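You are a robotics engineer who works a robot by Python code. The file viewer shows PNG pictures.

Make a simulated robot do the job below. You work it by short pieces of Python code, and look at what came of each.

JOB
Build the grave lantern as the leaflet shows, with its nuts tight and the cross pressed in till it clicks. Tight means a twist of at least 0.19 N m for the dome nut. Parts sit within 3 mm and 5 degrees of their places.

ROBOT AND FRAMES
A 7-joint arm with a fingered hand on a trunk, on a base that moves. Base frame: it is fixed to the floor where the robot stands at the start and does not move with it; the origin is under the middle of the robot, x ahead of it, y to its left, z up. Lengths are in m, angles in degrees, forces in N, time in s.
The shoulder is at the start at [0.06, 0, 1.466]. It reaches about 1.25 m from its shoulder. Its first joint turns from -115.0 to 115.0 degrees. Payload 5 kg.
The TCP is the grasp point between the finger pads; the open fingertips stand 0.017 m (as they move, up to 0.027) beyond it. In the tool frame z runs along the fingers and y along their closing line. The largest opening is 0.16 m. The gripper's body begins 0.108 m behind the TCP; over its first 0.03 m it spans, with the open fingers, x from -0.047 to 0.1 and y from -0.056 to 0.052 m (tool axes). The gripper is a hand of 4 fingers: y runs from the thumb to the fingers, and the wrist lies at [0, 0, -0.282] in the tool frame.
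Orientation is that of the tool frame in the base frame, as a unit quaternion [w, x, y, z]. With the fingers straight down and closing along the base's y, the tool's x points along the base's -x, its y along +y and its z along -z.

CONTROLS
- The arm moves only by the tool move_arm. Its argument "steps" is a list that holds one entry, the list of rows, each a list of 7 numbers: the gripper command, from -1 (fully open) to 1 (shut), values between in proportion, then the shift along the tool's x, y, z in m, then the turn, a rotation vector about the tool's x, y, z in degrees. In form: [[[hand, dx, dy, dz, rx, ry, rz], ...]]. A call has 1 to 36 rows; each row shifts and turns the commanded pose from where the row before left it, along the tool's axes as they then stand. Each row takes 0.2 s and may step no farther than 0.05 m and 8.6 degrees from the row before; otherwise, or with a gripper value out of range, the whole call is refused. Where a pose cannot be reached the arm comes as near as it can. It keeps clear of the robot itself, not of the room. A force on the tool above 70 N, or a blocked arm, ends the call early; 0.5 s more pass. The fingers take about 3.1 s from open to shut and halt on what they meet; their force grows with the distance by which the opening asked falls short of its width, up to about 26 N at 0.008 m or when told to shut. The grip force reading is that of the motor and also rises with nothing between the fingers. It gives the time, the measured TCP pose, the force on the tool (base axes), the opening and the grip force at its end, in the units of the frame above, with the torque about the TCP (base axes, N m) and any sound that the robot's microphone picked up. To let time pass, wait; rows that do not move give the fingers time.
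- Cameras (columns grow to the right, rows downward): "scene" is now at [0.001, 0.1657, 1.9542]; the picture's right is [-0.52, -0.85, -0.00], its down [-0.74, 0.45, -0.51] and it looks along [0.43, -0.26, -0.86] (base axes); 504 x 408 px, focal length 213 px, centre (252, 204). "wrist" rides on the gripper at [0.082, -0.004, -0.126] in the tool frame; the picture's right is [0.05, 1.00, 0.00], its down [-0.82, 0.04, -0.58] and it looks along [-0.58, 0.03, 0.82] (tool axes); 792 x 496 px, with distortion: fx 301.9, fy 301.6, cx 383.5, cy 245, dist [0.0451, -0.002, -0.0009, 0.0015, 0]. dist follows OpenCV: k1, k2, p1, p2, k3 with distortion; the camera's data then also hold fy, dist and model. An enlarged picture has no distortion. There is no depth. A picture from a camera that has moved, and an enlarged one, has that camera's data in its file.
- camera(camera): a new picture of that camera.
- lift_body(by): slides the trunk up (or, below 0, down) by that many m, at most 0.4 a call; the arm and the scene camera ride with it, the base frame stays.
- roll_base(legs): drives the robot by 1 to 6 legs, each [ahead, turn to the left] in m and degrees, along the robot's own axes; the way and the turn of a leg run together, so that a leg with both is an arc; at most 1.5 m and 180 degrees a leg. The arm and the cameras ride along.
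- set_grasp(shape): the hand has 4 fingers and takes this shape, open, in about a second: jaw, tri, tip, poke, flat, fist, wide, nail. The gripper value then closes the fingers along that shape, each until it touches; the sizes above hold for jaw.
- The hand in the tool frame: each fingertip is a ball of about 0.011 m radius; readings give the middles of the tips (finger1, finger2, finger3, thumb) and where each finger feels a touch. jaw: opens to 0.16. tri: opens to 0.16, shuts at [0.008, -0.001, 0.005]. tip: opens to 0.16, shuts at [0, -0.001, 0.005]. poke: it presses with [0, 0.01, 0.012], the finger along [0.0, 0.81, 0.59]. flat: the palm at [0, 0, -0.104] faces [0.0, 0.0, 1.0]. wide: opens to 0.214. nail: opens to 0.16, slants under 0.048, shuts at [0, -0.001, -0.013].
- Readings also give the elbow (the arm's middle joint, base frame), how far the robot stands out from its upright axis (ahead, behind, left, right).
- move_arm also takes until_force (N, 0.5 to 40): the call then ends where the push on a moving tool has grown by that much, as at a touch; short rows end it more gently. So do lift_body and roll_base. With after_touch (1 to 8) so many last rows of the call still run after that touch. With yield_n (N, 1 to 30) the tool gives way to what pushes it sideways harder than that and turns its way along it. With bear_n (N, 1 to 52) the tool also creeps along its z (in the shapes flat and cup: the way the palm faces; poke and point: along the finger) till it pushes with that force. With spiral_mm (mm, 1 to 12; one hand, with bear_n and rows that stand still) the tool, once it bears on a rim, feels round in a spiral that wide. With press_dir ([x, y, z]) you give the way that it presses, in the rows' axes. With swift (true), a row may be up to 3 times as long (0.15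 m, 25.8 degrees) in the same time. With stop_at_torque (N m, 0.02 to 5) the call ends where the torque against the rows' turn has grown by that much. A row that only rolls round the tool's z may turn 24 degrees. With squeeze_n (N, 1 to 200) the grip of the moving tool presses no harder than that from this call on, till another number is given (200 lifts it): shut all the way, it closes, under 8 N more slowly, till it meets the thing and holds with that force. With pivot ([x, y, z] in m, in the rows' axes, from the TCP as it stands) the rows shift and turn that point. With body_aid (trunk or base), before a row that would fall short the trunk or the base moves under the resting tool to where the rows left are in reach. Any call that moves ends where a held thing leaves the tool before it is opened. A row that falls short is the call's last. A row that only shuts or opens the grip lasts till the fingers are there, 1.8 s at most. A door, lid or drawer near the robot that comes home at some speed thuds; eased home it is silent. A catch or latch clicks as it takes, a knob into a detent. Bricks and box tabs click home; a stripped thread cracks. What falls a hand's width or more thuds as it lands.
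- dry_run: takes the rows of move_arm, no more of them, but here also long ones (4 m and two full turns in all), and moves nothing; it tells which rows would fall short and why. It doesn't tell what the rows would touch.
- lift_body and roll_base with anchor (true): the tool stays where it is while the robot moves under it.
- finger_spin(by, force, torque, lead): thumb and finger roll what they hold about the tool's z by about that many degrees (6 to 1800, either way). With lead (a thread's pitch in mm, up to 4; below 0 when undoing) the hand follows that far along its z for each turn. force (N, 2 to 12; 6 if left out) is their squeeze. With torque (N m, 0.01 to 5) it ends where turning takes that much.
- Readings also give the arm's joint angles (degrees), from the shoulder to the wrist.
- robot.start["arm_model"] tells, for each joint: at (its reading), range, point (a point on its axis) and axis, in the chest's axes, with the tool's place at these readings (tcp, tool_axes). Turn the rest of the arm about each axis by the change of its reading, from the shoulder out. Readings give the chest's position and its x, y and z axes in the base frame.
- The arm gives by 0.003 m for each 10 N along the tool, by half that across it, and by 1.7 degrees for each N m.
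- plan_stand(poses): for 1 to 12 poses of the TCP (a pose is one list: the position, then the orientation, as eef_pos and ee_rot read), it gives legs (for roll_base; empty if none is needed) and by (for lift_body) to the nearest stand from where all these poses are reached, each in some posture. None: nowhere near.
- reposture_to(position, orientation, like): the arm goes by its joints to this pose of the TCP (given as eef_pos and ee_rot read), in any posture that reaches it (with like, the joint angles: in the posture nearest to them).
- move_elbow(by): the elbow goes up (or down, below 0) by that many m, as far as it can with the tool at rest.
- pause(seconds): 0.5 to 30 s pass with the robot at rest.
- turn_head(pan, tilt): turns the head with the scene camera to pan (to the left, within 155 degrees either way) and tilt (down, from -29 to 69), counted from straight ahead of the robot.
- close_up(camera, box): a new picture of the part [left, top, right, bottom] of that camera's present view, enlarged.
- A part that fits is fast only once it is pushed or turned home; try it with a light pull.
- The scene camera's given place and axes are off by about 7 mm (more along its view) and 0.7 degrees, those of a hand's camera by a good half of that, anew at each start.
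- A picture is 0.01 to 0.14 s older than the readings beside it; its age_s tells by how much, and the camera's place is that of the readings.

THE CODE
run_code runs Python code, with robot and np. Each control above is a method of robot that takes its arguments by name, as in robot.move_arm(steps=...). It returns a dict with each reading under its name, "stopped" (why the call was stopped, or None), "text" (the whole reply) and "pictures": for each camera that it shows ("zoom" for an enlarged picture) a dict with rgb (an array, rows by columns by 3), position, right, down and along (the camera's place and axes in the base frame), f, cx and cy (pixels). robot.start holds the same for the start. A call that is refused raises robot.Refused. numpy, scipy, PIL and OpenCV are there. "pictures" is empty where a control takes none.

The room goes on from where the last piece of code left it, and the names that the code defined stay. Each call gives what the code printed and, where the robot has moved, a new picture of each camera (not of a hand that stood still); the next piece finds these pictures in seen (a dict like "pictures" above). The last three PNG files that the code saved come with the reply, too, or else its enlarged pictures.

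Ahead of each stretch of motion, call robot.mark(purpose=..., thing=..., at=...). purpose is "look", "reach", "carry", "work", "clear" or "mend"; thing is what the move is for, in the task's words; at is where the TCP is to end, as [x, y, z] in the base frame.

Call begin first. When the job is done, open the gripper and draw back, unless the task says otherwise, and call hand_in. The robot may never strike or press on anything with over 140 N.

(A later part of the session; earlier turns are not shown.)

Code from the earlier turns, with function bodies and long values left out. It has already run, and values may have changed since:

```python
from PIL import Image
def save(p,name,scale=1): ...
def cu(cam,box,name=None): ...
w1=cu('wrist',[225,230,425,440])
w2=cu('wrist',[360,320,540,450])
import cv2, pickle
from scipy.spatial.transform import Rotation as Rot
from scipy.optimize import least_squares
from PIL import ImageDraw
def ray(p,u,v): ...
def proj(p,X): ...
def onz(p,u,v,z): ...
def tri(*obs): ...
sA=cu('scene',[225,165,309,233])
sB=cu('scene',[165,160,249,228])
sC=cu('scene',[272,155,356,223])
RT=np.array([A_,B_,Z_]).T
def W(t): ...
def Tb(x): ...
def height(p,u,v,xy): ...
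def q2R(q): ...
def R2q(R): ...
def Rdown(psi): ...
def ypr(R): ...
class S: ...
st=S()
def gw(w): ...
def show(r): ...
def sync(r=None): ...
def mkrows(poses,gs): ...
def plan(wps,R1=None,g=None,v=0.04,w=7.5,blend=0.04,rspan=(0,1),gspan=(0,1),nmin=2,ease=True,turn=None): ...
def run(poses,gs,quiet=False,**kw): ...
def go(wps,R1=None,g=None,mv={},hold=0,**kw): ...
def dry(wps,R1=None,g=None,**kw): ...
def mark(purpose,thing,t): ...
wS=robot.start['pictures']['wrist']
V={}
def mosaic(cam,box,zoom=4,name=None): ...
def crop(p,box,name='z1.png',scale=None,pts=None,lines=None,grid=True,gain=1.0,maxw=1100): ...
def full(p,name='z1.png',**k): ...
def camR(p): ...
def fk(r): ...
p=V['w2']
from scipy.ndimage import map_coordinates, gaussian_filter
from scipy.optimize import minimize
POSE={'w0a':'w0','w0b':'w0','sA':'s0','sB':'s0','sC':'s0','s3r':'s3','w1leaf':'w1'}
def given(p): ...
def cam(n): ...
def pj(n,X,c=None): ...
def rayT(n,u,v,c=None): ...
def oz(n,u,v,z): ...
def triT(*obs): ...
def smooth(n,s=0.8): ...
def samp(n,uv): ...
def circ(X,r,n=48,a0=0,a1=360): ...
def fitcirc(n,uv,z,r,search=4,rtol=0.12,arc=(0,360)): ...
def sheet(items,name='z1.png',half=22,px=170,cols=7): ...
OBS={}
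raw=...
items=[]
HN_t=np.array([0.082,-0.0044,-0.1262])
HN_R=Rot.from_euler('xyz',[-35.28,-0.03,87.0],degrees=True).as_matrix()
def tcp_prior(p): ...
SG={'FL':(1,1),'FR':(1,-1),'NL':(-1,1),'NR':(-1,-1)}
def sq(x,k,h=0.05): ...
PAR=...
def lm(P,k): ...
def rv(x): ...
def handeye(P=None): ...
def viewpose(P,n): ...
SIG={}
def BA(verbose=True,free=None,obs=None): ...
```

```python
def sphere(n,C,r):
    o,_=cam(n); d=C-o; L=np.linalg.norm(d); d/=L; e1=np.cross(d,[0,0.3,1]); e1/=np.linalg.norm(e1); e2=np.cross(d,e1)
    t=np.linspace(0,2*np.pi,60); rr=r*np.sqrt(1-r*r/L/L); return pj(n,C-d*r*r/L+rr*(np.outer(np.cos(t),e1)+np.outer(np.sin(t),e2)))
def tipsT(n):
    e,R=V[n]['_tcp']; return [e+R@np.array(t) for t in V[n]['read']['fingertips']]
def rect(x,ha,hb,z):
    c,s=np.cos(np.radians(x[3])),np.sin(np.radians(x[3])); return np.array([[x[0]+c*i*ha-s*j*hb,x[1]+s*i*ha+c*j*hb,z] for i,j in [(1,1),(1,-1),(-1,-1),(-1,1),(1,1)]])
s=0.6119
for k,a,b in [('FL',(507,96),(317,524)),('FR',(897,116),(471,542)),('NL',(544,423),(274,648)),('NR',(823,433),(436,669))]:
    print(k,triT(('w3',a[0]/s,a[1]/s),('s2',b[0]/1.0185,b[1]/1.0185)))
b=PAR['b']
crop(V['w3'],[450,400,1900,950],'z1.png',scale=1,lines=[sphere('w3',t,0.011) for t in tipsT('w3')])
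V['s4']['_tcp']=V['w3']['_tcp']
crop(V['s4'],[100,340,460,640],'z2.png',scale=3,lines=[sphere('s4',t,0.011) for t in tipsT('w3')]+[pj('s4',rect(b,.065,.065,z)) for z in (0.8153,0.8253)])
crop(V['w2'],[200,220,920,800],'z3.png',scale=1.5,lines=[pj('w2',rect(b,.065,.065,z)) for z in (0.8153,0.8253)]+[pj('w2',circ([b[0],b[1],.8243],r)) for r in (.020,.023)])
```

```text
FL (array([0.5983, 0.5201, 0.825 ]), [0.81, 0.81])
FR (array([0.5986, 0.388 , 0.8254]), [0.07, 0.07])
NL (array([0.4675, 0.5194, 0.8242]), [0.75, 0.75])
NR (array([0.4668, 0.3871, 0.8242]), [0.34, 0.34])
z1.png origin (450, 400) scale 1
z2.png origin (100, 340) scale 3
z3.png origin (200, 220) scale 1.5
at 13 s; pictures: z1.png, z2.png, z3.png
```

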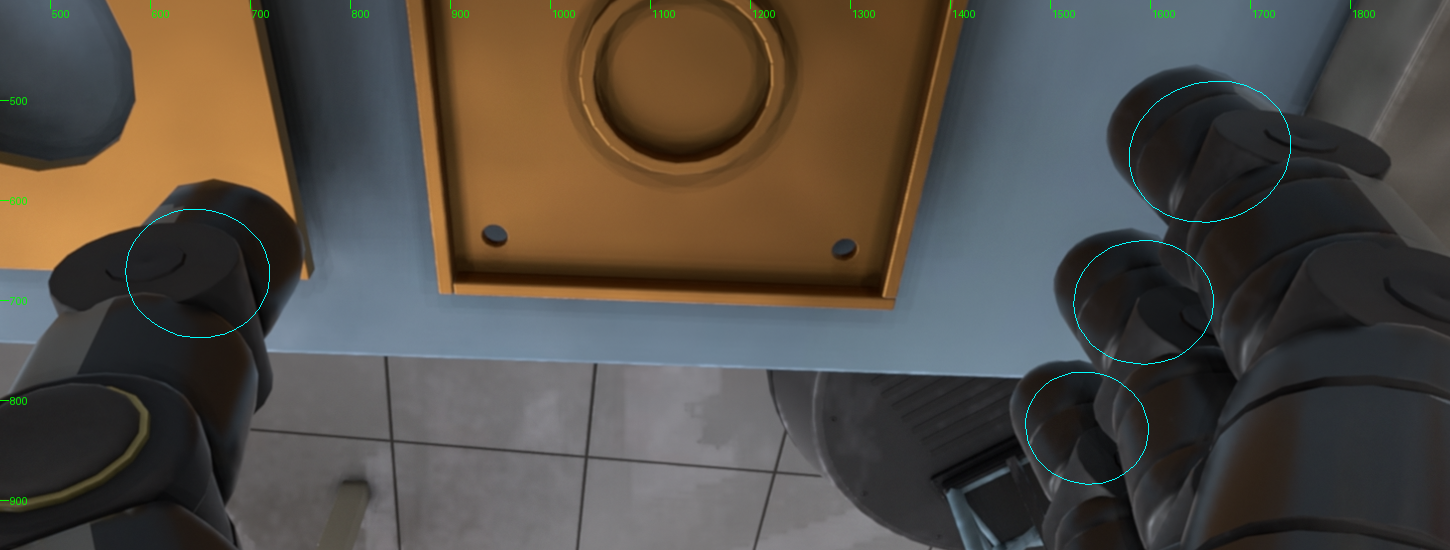

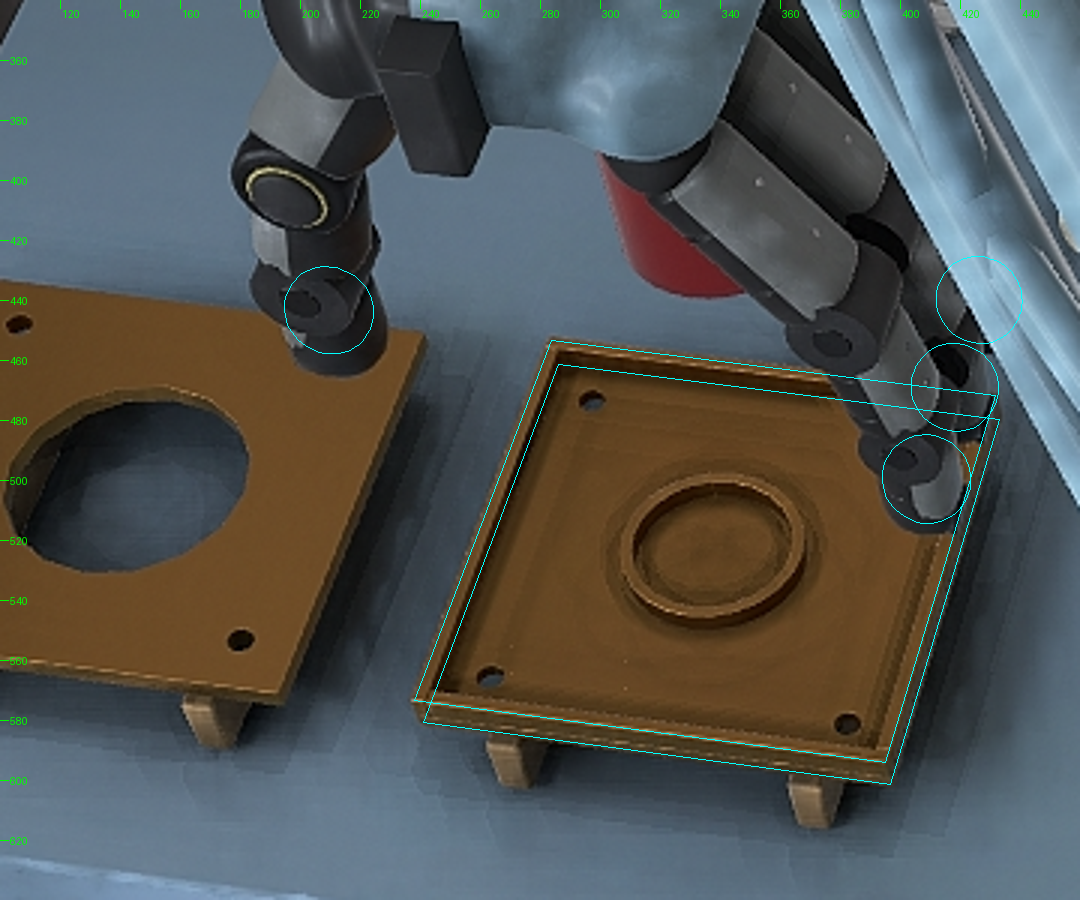

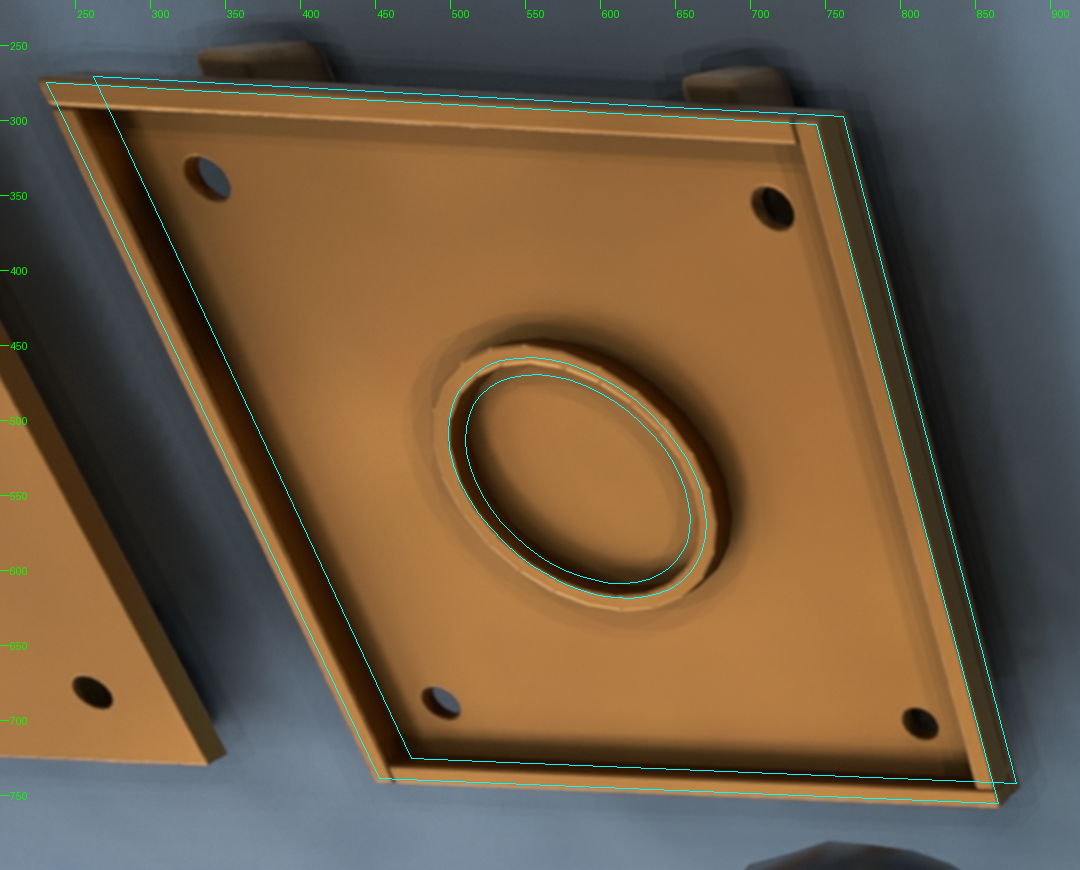

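```python
def syncv(n):
    e,R=V[n]['_tcp']; st.p=W(e); st.R=RT@R
def cur(): return Tb(st.p)
syncv('w3')
tgt=[0.5329,0.4538,0.828]
mark('reach','base plate',tgt)
go([[0.5329,0.4538,0.853]],Rdown(-0.29),g=gw(0.152),v=0.025)
r=go([tgt],v=0.006,mv=dict(until_force=4),ease=False)
print(r['fingertips'])
m=mosaic('wrist',[120,40,720,440],3,'w4'); m['est']=viewpose(PAR,'w4')
full(m,'z1.png',lines=[sphere('w4',t,0.011) for t in tipsT('w4')]+[pj('w4',rect(PAR['b'],.066,.066,0.8253))])
m=mosaic('scene',[160,130,244,198],6,'s5'); m['est']=viewpose(PAR,'s5'); full(m,'z2.png',lines=[sphere('s5',t,0.011) for t in tipsT('w4')])
```

```text
t 14.7 tcpT [0.5349 0.4549 0.8537] ypr (np.float64(-0.09), array([-0.04,  0.11])) dcmd [2.  1.1 0.7] F [ 0.9  0.1 -0.1] M [-0.013  0.015  0.02 ] w 0.151 gf 0.2 stop None
   extra {"joints allow a turn about the tool's z of": [90.0, -350.0]}
t 16.1 tcpT [0.5336 0.456  0.8287] ypr (np.float64(-0.09), array([-0.04,  0.11])) dcmd [0.7 2.2 0.7] F [0.2 1.1 0.2] M [-0.013  0.015 -0.02 ] w 0.151 gf 0.0 stop None
   extra {"joints allow a turn about the tool's z of": [90.0, -350.0]}
[[0.0288, 0.086, 0.0065], [-0.0005, 0.0855, 0.0061], [-0.03, 0.0858, 0.0058], [0.0012, -0.0884, 0.0036]]
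z1.png origin (0, 0) scale 0.6246
z2.png origin (0, 0) scale 2.1782
at 16 s; pictures: scene, wrist, z1.png, z2.png
```

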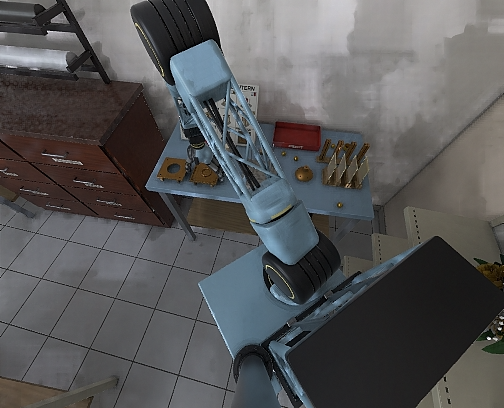

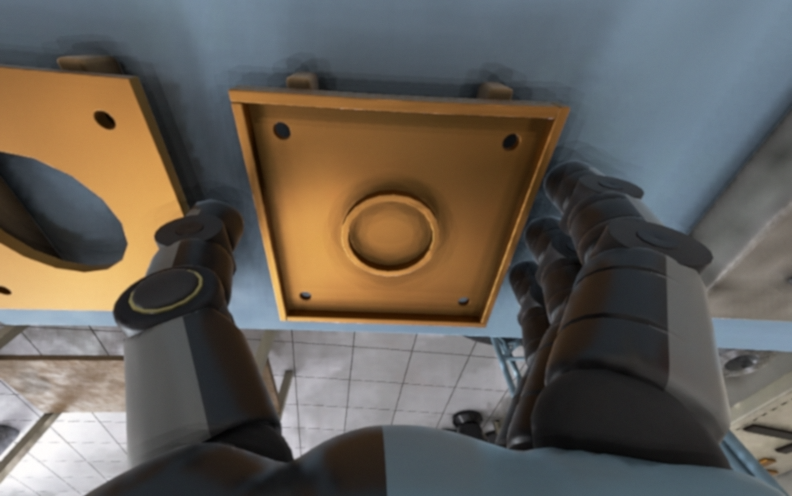

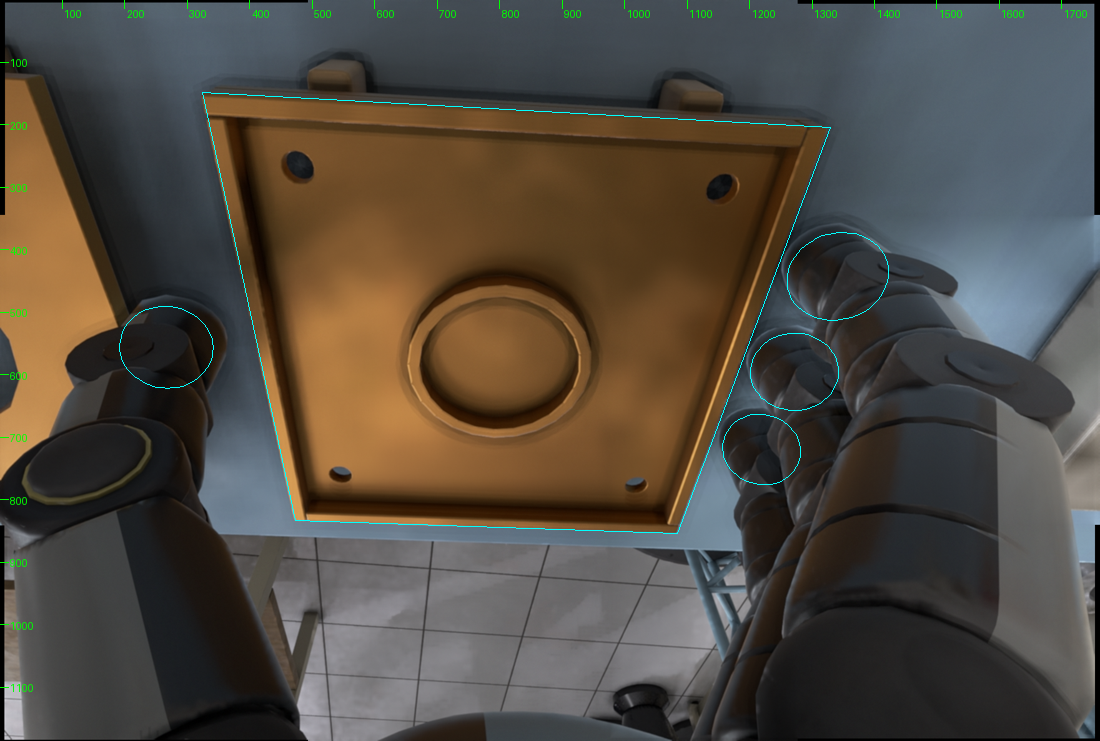

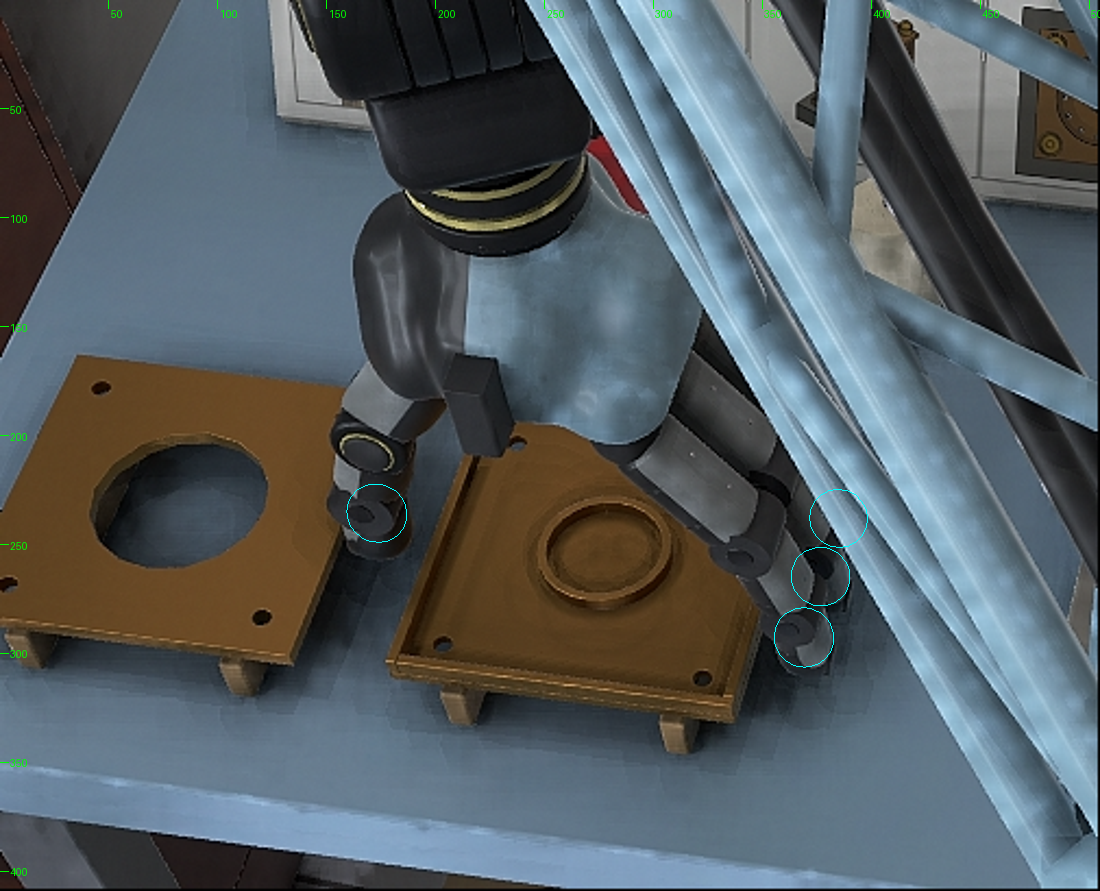

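```python
def addobs(n,keys,r=0.0037,search=5,name='z1.png',show_=True):
    V[n]['est']=viewpose(PAR,n); items=[]
    for k in keys:
        X=lm(PAR,k); rr=0.002 if k[0]=='r' else r
        c,r_,L=fitcirc(n,pj(n,X)[0],X[2],rr,search=search,rtol=0.05); OBS[n,k]=c; items.append((n,f'{k} {2000*r_:.1f}',c,L))
    if show_: sheet(items,name,px=150,cols=8)
addobs('w4',['bFL','bFR','bNL','bNR','tFR'],search=6)
BA(verbose=False)
print({k:PAR[k] for k in ('hw','r','b','t','h')})
e,R=V['w4']['_tcp']; print(e,ypr(RT@R),R.T@(PAR['b'][:3]-e))
print([np.round(pj('w4',lm(PAR,k))[0]-OBS['w4',k],2) for k in ['bFL','bFR','bNL','bNR','tFR']])
```

```text
{'hw': array([ 6.0446, -2.3748, -0.0264, -0.1404, -0.1937,  0.2652]), 'r': array([ 0.5674,  0.1894,  0.9768, -0.2567]), 'b': array([ 0.5336,  0.4544,  0.8187, -0.3316]), 't': array([ 0.5343,  0.6243,  0.8208, -0.3437]), 'h': array([0.05])}
[0.5344 0.4556 0.8288] (np.float64(-0.27), array([-0.04,  0.16])) [-0.0007  0.0012  0.01  ]
[array([1.  , 0.96]), array([-1.86,  0.39]), array([ 1.32, -0.08]), array([ 0.59, -0.1 ]), array([ -1.26, -67.96])]
at 16 s; pictures: z1.png
```

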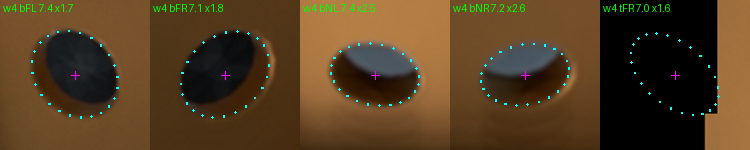

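```python
OBS.pop(('w4','tFR'))
def addobs(n,keys,r=0.00372,search=5,name='z1.png',show_=True,rtol=0.012):
    V[n]['est']=viewpose(PAR,n); items=[]
    for k in keys:
        X=lm(PAR,k); rr=0.002 if k[0]=='r' else r; uv=pj(n,X)[0]; H,Wd=V[n]['rgb'].shape[:2]
        if not(15<uv[0]<Wd-15 and 15<uv[1]<H-15): print('outside',k); continue
        c,r_,L=fitcirc(n,uv,X[2],rr,search=search,rtol=rtol); OBS[n,k]=c; items.append((n,f'{k} {2000*r_:.1f}',c,L))
    if show_: sheet(items,name,px=150,cols=8)
    return items
BA(verbose=False)
it=addobs('w4',['bFL','bFR','bNL','bNR'],search=3,show_=False)+addobs('w3',['bFL','bFR','bNL','bNR'],search=2,show_=False); sheet(it,px=150,cols=8)
BA(verbose=False)
print({k:PAR[k] for k in ('hw','r','b','t','h')})
e,R=V['w4']['_tcp']; print(e,ypr(RT@R),R.T@(PAR['b'][:3]-e))
print([np.round(pj('w4',lm(PAR,k))[0]-OBS['w4',k],2) for k in ['bFL','bFR','bNL','bNR']])
```

```text
{'hw': array([ 5.459 , -2.2303, -0.0441, -0.1848, -0.1941,  0.2623]), 'r': array([ 0.5669,  0.1892,  0.9772, -0.2856]), 'b': array([ 0.5332,  0.4541,  0.819 , -0.2936]), 't': array([ 0.534 ,  0.624 ,  0.8209, -0.2612]), 'h': array([0.0499])}
[0.5342 0.4555 0.8285] (np.float64(-0.11), array([-0.1 ,  0.08])) [-0.001   0.0014  0.0095]
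[array([ 0.19, -0.32]), array([-0.22,  0.08]), array([-0.01,  0.18]), array([0.08, 0.18])]
at 16 s; pictures: z1.png
```

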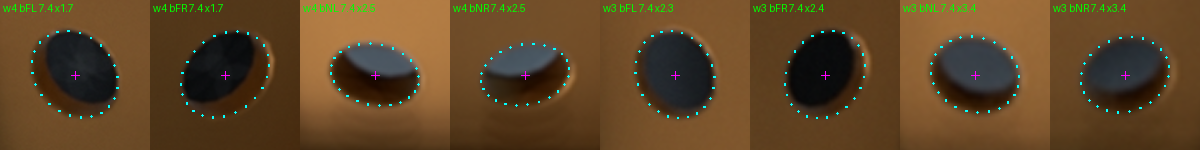

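```python
def grip(w,n=1,**kw):
    g=1.0 if w is None else gw(w)
    return run([(st.p,st.R)]*n,[g]*n,**kw)
syncv('w4')
mark('reach','base plate',[0.5332,0.4545,0.8283])
p1=W([0.5332,0.4545,0.8283])
r=run([(p1,st.R)]*4,[gw(0.145),gw(0.120),gw(0.120),gw(0.120)])
print(r['fingertips']); print(r['text'])
```

```text
t 17.8 tcpT [0.5319 0.4543 0.8286] ypr (np.float64(-0.09), array([-0.08,  0.22])) dcmd [-1.3 -0.2  0.3] F [-0.1 -2.3  1.7] M [ 0.037  0.018 -0.04 ] w 0.1291 gf 25.4 stop None
   extra {'mean force': [-0.52, -0.91, 1.41], 'touch': [[0.0302, 0.066, 0.0067], [0.0009, 0.0662, 0.0071], [-0.0302, 0.0659, 0.0068], [-0.0003, -0.0663, 0.0027]], "joints allow a turn about the tool's z of": [90.0, -350.0]}
[[0.0308, 0.0738, 0.0076], [-0.0001, 0.0739, 0.0066], [-0.0302, 0.0736, 0.0072], [0.0, -0.0748, 0.0053]]
time_s: 17.8
eef_pos: [0.6995, 0.0012, 0.8286]
ee_rot: [-0.002, 0.938, -0.346, 0.0]
contact_force: [-1.6, -1.7, 1.7]
mean force: [-0.52, -0.91, 1.41]
moment: [0.04, -0.01, -0.04]
width: 0.1291
gripper_force: 25.4
shape: jaw
fingertips: [[0.0308, 0.0738, 0.0076], [-0.0001, 0.0739, 0.0066], [-0.0302, 0.0736, 0.0072], [0.0, -0.0748, 0.0053]]
touch: [[0.0302, 0.066, 0.0067], [0.0009, 0.0662, 0.0071], [-0.0302, 0.0659, 0.0068], [-0.0003, -0.0663, 0.0027]]
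joint angles: [-7.9, 44.8, -10.3, 106.9, 15.2, 29.5, 117.8]
elbow: [0.4413, 0.0441, 1.4902]
joints allow a turn about the tool's z of: [90.0, -350.0]
trunk travel left (down, up): [-0.521, 0.469]
robot x, y, heading: [0.0047, 0.0014, -0.1]
stands out: [0.79, 0.31, 0.35, 0.35]
chest position: [-0.0005, -0.0005, 1.1666]
chest axes: [[1.0, -0.0001, 0.0], [0.0001, 1.0, 0.0], [0.0, 0.0, 1.0]]
head pan, tilt: [-31.4, 59.4]
at 18 s; pictures: scene, wrist
```

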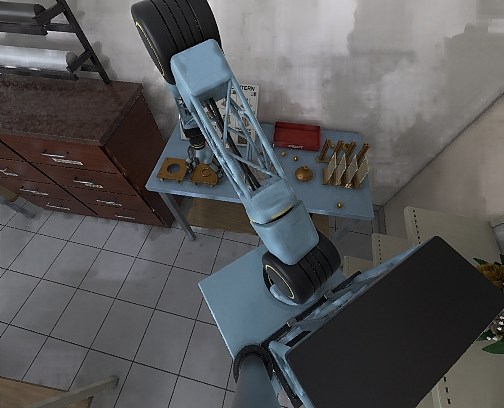

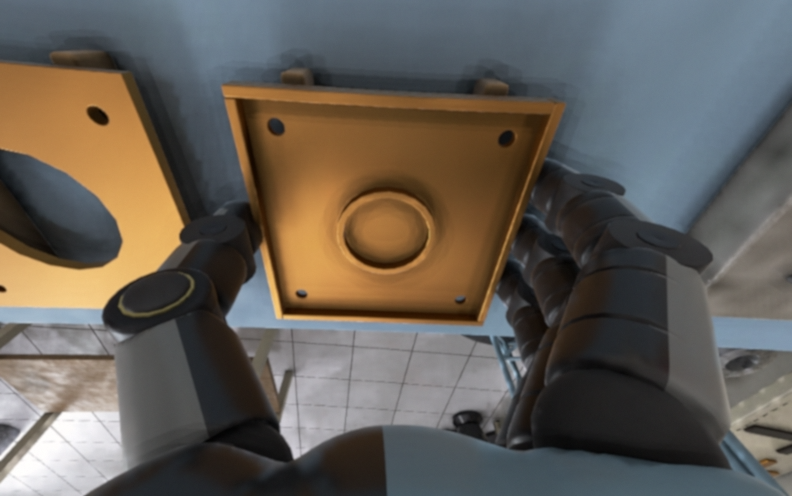

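```python
mark('carry','base plate',[0.545,0.189,1.005])
r=go([[0.5332,0.4545,1.025],[0.545,0.189,1.025],[0.545,0.189,1.005]],Rdown(-0.29),blend=[0.07,0.02],v=0.035)
print(r['fingertips'],r['joint angles'])
m=mosaic('wrist',[180,0,660,340],4,'w5'); m['est']=viewpose(PAR,'w5')
full(m,'z1.png',maxw=1400,pts=[pj('w5',lm(PAR,k))[0] for k in ('rFL','rFR','dome')])
```

```text
t 21.3 tcpT [0.5453 0.1894 1.0053] ypr (np.float64(-0.46), array([0., 0.])) dcmd [0.3 0.4 0.3] F [-0.6 -0.2 -7.8] M [ 0.005 -0.022  0.01 ] w 0.1279 gf 25.6 stop None
   extra {'touch': [[0.0301, 0.0667, 0.0076], [0.0003, 0.0661, 0.0067], [-0.0298, 0.0661, 0.0071], [0.0005, -0.0655, 0.0033]], "joints allow a turn about the tool's z of": [120.0, -340.0]}
[[0.0308, 0.0738, 0.0076], [-0.0001, 0.0739, 0.0066], [-0.0305, 0.0733, 0.0071], [-0.0004, -0.0753, 0.0052]] [6.8, 20.0, -19.5, 123.1, 10.4, 38.5, 97.6]
z1.png origin (0, 0) scale 0.6716
at 21 s; pictures: scene, wrist, z1.png
```

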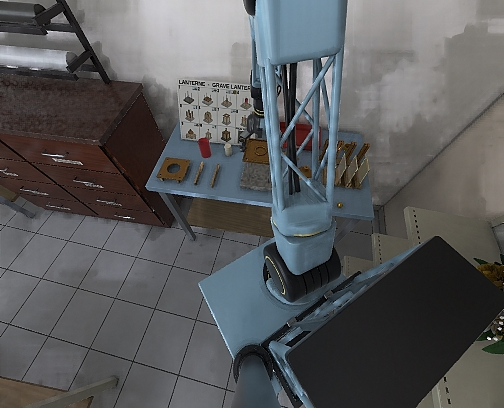

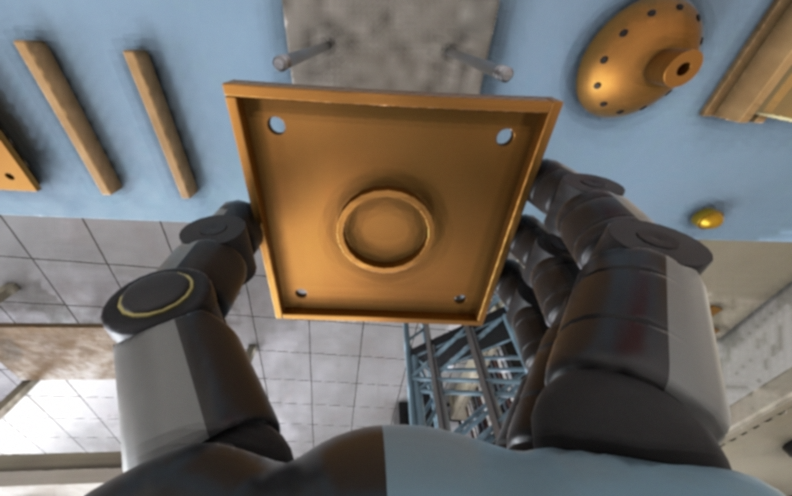

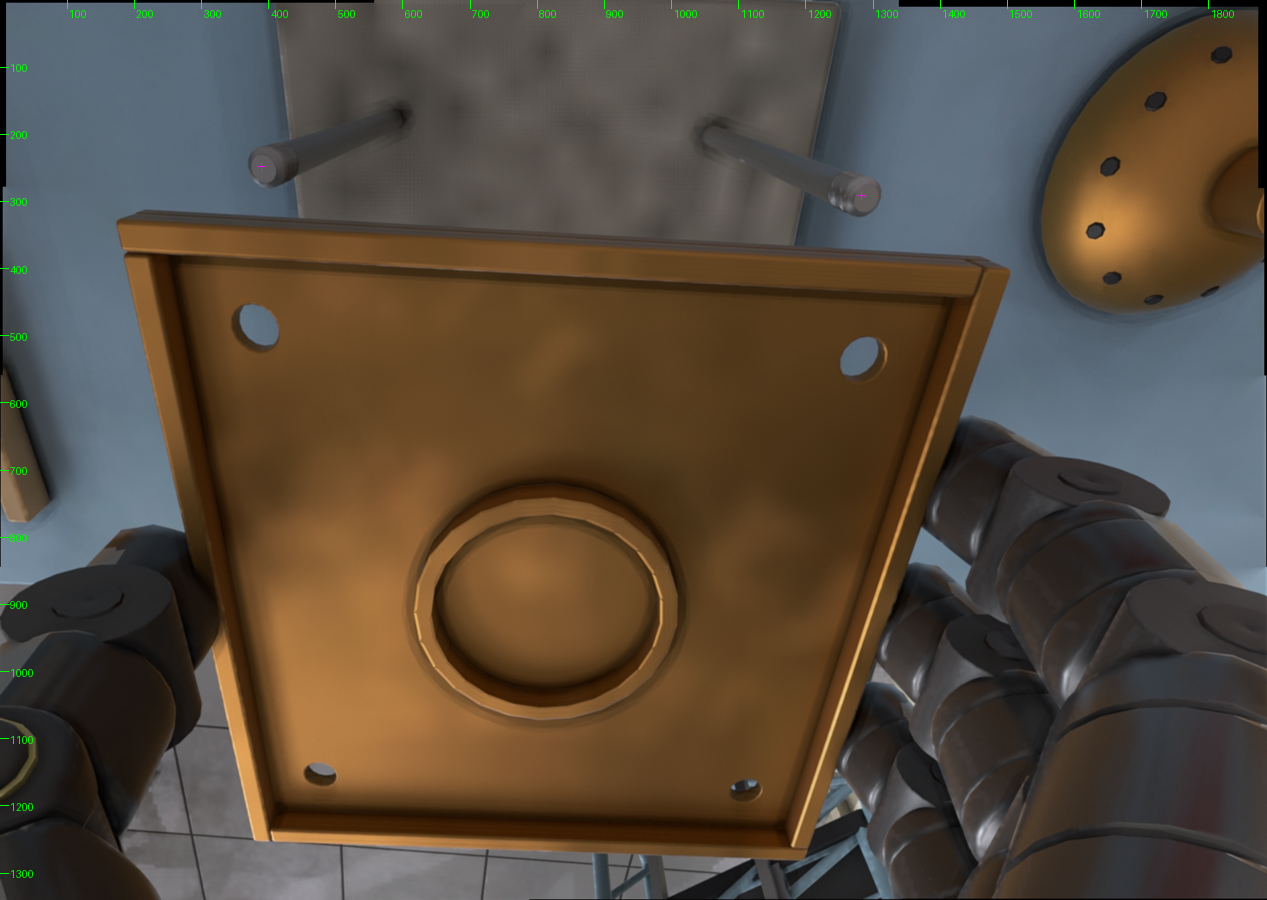

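```python
m=mosaic('wrist',[0,0,792,340],4,'w5'); m['est']=viewpose(PAR,'w5')
it=addobs('w5',['rFL','rFR','tNR'],search=5,show_=False)+addobs('w5',['dome'],r=0.0042,search=5,show_=False,rtol=0.05)
BA(verbose=False); print({k:PAR[k] for k in ('hw','r','v_w5')})
e,R=V['w5']['_tcp']; print(e,ypr(RT@R))
def fitplate(n,X0,yaw,search=8,r=0.00372):
    it=[];uv={}
    for k in SG:
        X=sq([*X0,yaw],k); c,r_,L=fitcirc(n,pj(n,X)[0],X[2],r,search=search,rtol=0.012); uv[k]=c; it.append((n,k,c,L))
    def pts(x): return np.array([x[:3]+rv([x[4],x[5],0])@rv([0,0,x[3]])@np.array([SG[k][0]*.05,SG[k][1]*.05,0]) for k in uv])
    res=least_squares(lambda x:(pj(n,pts(x))-np.array(list(uv.values()))).ravel(),np.r_[X0,yaw,0,0],x_scale=[1e-3]*3+[1]*3)
    print('plate',res.x,'res',np.round(res.fun,1)); return res.x,it
x,it2=fitplate('w5',e+R@np.array([0,0,0.009]),-0.4)
print('in tool',R.T@(x[:3]-e)); sheet(it+it2,px=170,cols=8)
print([np.round(pj('w5',lm(PAR,k))[0]-OBS['w5',k],2) for k in ['rFL','rFR','tNR','dome']])
```

```text
{'hw': array([ 5.7862, -2.0977,  0.0751, -0.1763, -0.2082,  0.29  ]), 'r': array([ 0.5671,  0.1889,  0.9773, -0.3067]), 'v_w5': array([ 0.1706,  0.3117, -0.2998,  0.0209,  0.0204,  0.0132])}
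[0.5448 0.1885 1.0049] (np.float64(-0.54), array([-0.04, -0.08]))
plate [ 0.5458  0.1895  0.9944 -0.7144 -0.2784  0.4116] res [-0.2 -0.5 -0.3  0.6  0.1  0.2  0.6 -0.3]
in tool [ 0.0009 -0.001   0.0105]
[array([ 0.27, -0.11]), array([-0.38,  0.02]), array([-0.15,  0.15]), array([0.22, 0.01])]
at 21 s; pictures: z1.png
```

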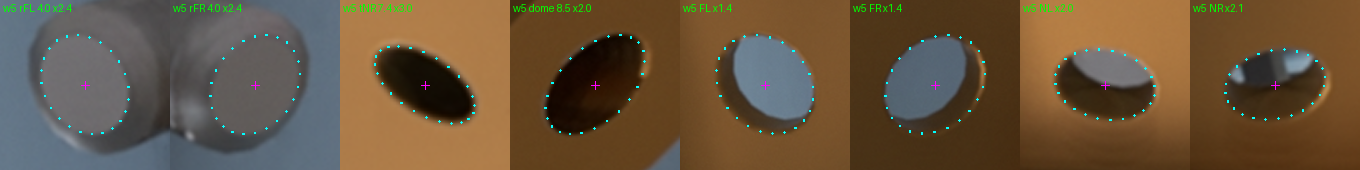

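```python
def relmove(d=(0,0,0),yaw=0,about=None):
    p=cur(); Rz=rv([0,0,yaw])
    if about is not None: p=np.array(about)+Rz@(p-np.array(about))
    return p+np.array(d), Rz@st.R
syncv('w5')
p,R=relmove([PAR['r'][0]-x[0],PAR['r'][1]-x[1],-0.009],PAR['r'][3]-x[3],about=x[:3])
mark('carry','base plate',[p[0],p[1],0.845])
go([p+[0,0,0.006],p],R,v=0.012,blend=0.005)
r=go([p+[0,0,-0.018]],v=0.003,ease=False,mv=dict(until_force=4))
print(r['fingertips'])
```

```text
t 22.5 tcpT [0.5657 0.1889 0.9961] ypr (np.float64(0.01), array([ 0.15, -0.07])) dcmd [-0.5  0.9  0.2] F [ 0.5  0.5 -7.1] M [-0.027  0.016 -0.02 ] w 0.1275 gf 24.2 stop None
   extra {'touch': [[0.0302, 0.0661, 0.0065], [-0.0001, 0.066, 0.0061], [-0.03, 0.0662, 0.0075], [0.0004, -0.0663, 0.0024]], "joints allow a turn about the tool's z of": [120.0, -340.0]}
t 24.2 tcpT [0.566  0.1879 0.9793] ypr (np.float64(0.01), array([ 0.25, -0.03])) dcmd [-0.2  0.   1.4] F [ 0.1  1.1 -7. ] M [ 0.014 -0.001  0.02 ] w 0.1275 gf 24.5 stop None
   extra {'touch': [[0.0297, 0.066, 0.0072], [0.0002, 0.0663, 0.0073], [-0.0297, 0.0653, 0.007], [-0.0001, -0.0653, 0.0023]], "joints allow a turn about the tool's z of": [120.0, -340.0]}
[[0.0308, 0.0738, 0.0076], [-0.0001, 0.0739, 0.0066], [-0.0299, 0.0745, 0.0071], [-0.0004, -0.0753, 0.0052]]
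at 24 s; pictures: scene, wrist
```

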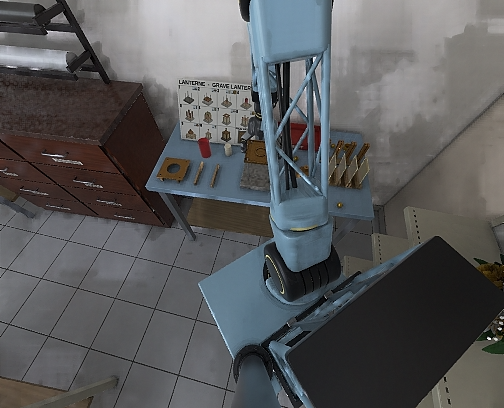

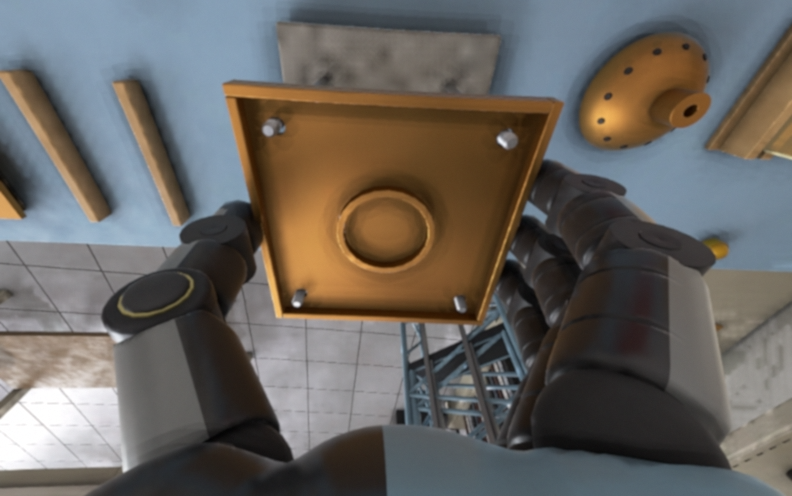

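```python
p=cur()
r=go([[p[0],p[1],0.888]],v=0.005,ease=False,mv=dict(until_force=4))
m=mosaic('scene',[225,120,309,200],6,'s6'); m['est']=viewpose(PAR,'s6'); full(m,'z1.png')
```

```text
t 28.3 tcpT [0.566  0.1887 0.887 ] ypr (np.float64(0.01), array([ 0.25, -0.03])) dcmd [-0.2  0.8 -1. ] F [-0.6 -0.9 -7.6] M [-0.022 -0.005  0.02 ] w 0.1275 gf 24.2 stop None
   extra {'touch': [[0.0306, 0.0662, 0.0064], [0.0004, 0.066, 0.007], [-0.0304, 0.0656, 0.0074], [0.0005, -0.066, 0.0023]], "joints allow a turn about the tool's z of": [120.0, -340.0]}
z1.png origin (0, 0) scale 1.8711
at 28 s; pictures: scene, wrist, z1.png
```

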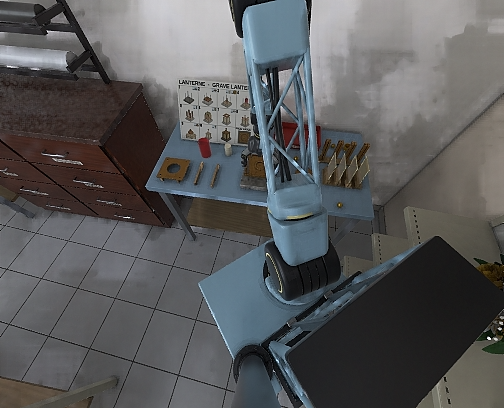

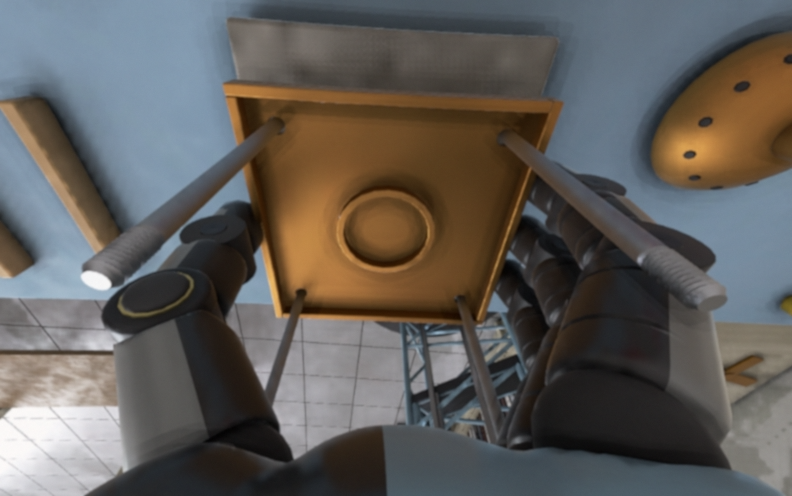

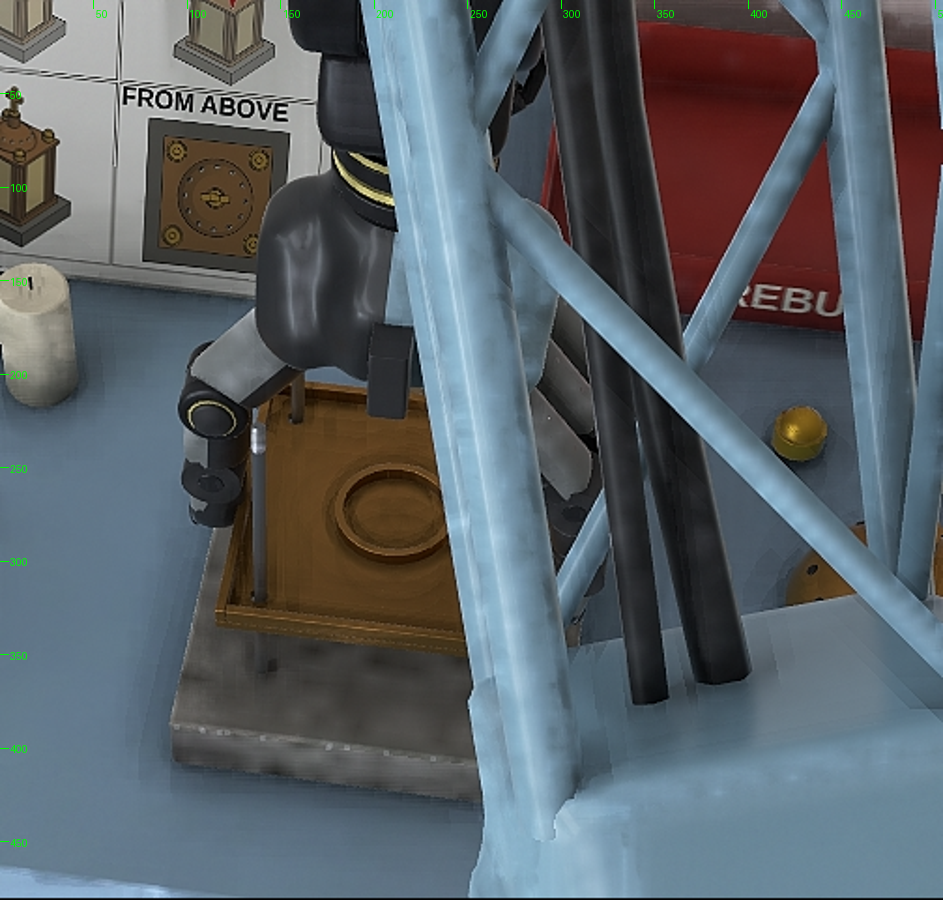

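```python
p=cur()
r=go([[p[0],p[1],0.836]],v=0.002,ease=False,mv=dict(until_force=3))
print(r['fingertips'])
m=mosaic('scene',[225,120,309,200],6,'s7'); m['est']=viewpose(PAR,'s7'); full(m,'z1.png')
```

```text
t 33.4 tcpT [0.5659 0.1886 0.8464] ypr (np.float64(0.01), array([ 0.29, -0.14])) dcmd [-0.3  0.7 10.4] F [-0.7 -0.1 -6.2] M [-0.098  0.022  0.04 ] w 0.1275 gf 24.2 stop stopped in row 23: the force on the tool changed by as much as was asked; the commanded pose now lies on the row's line, as far along as the tool got
   extra {'touch': [[0.0294, 0.0656, 0.0072], [0.0, 0.066, 0.0079], [-0.0307, 0.067, 0.0086], [-0.0007, -0.0664, 0.0022]], "joints allow a turn about the tool's z of": [120.0, -340.0], 'stopped in row 23': "the force on the tool changed by as much as was asked; the commanded pose now lies on the row's line, as far along as the tool got"}
[[0.0308, 0.0738, 0.0076], [-0.0001, 0.0739, 0.0066], [-0.0299, 0.0745, 0.0071], [-0.0004, -0.0753, 0.0052]]
z1.png origin (0, 0) scale 1.8711
at 33 s; pictures: scene, wrist, z1.png
```

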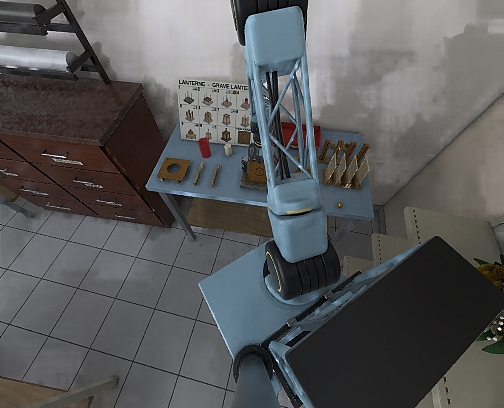

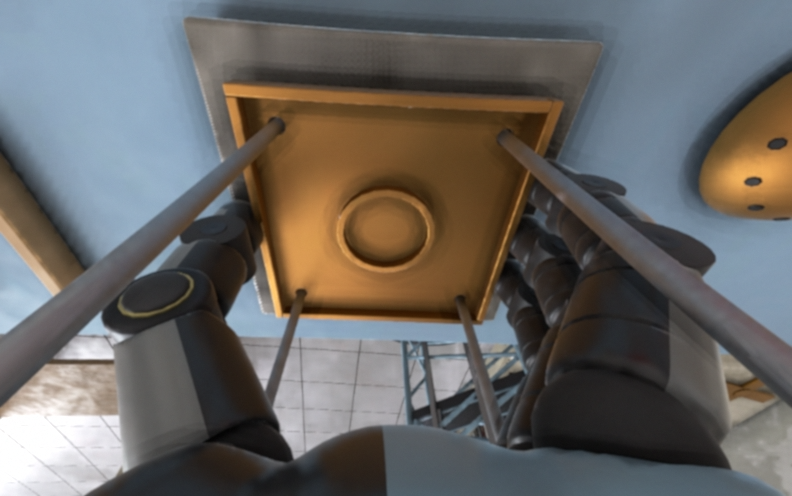

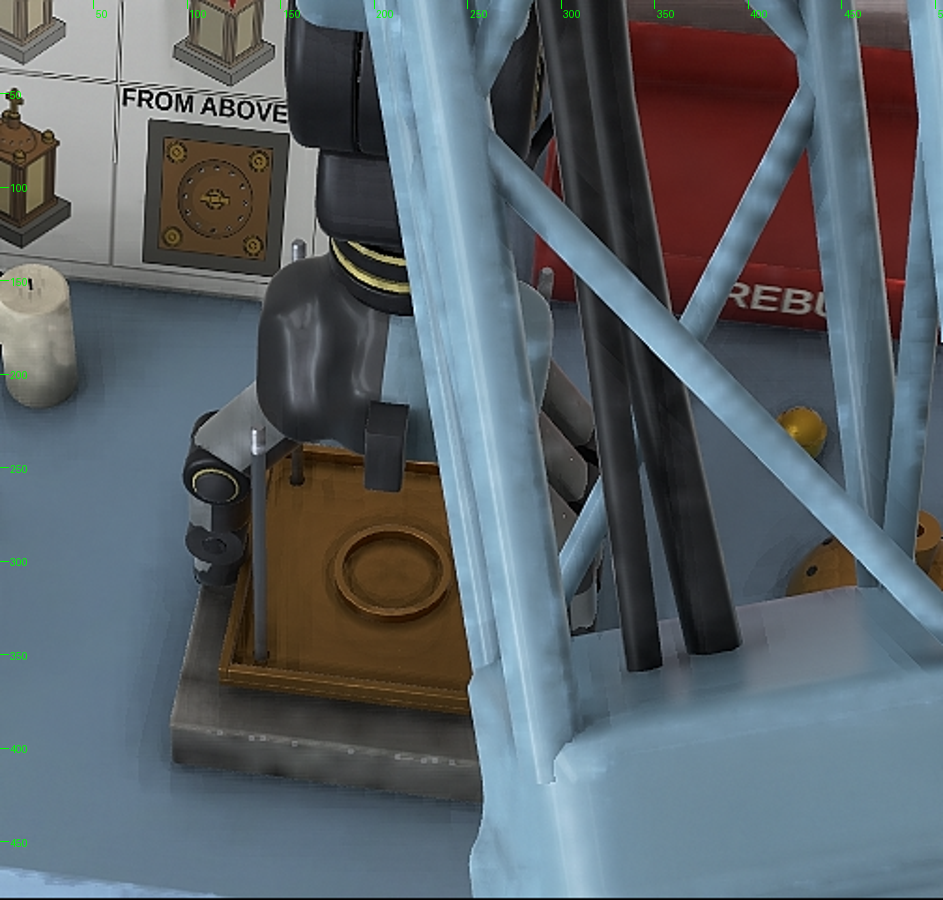

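```python
m=mosaic('wrist',[150,0,640,340],3,'w6'); m['est']=viewpose(PAR,'w6')
e,R=V['w6']['_tcp']; print(e)
st.p=W([0.5662,0.188,0.8464]); st.R=Rdown(-0.13)
mark('clear','base plate',[0.5662,0.188,1.02])
r=run([(st.p,st.R)]*2,[gw(0.145)]*2); print(r['text'][-200:])
r=go([[0.5662,0.188,0.89]],v=0.004,ease=False,mv=dict(until_force=4))
if not r['stopped']:
    r=go([[0.5662,0.188,1.02]],v=0.025)
    m=mosaic('wrist',[230,0,560,280],4,'w7'); m['est']=viewpose(PAR,'w7'); full(m,'z1.png',pts=[pj('w7',lm(PAR,'r'+k))[0] for k in SG])
```

```text
[0.5663 0.1886 0.8472]
t 34.9 tcpT [0.566  0.1887 0.8462] ypr (np.float64(-0.09), array([ 0.4, -0.1])) dcmd [-0.2  0.7 -0.2] F [ 1.   0.7 -0.4] M [ 0.012 -0.029  0.02 ] w 0.1465 gf 0.1 stop None
   extra {'mean force': [0.12, 0.17, -0.67], "joints allow a turn about the tool's z of": [120.0, -340.0]}
0047, 0.0014, -0.1]
stands out: [0.644, 0.31, 0.35, 0.35]
chest position: [-0.0004, -0.0006, 1.167]
chest axes: [[1.0, 0.0, -0.0001], [0.0, 1.0, 0.0], [0.0001, 0.0, 1.0]]
head pan, tilt: [-31.4, 59.4]
t 37.5 tcpT [0.5641 0.1875 0.8935] ypr (np.float64(-0.09), array([ 0.4, -0.1])) dcmd [-2.1 -0.5  3.5] F [0.2 0.7 0.3] M [ 0.019 -0.023 -0.01 ] w 0.1466 gf 0.0 stop None
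   extra {"joints allow a turn about the tool's z of": [120.0, -340.0]}
t 39.6 tcpT [0.5635 0.1888 1.0215] ypr (np.float64(-0.09), array([ 0.4, -0.1])) dcmd [-2.7  0.8  1.5] F [ 0.4  1.4 -0.1] M [ 0.023  0.019 -0.02 ] w 0.1466 gf 0.1 stop None
   extra {"joints allow a turn about the tool's z of": [120.0, -340.0]}
z1.png origin (0, 0) scale 0.8182
at 40 s; pictures: scene, wrist, z1.png
```

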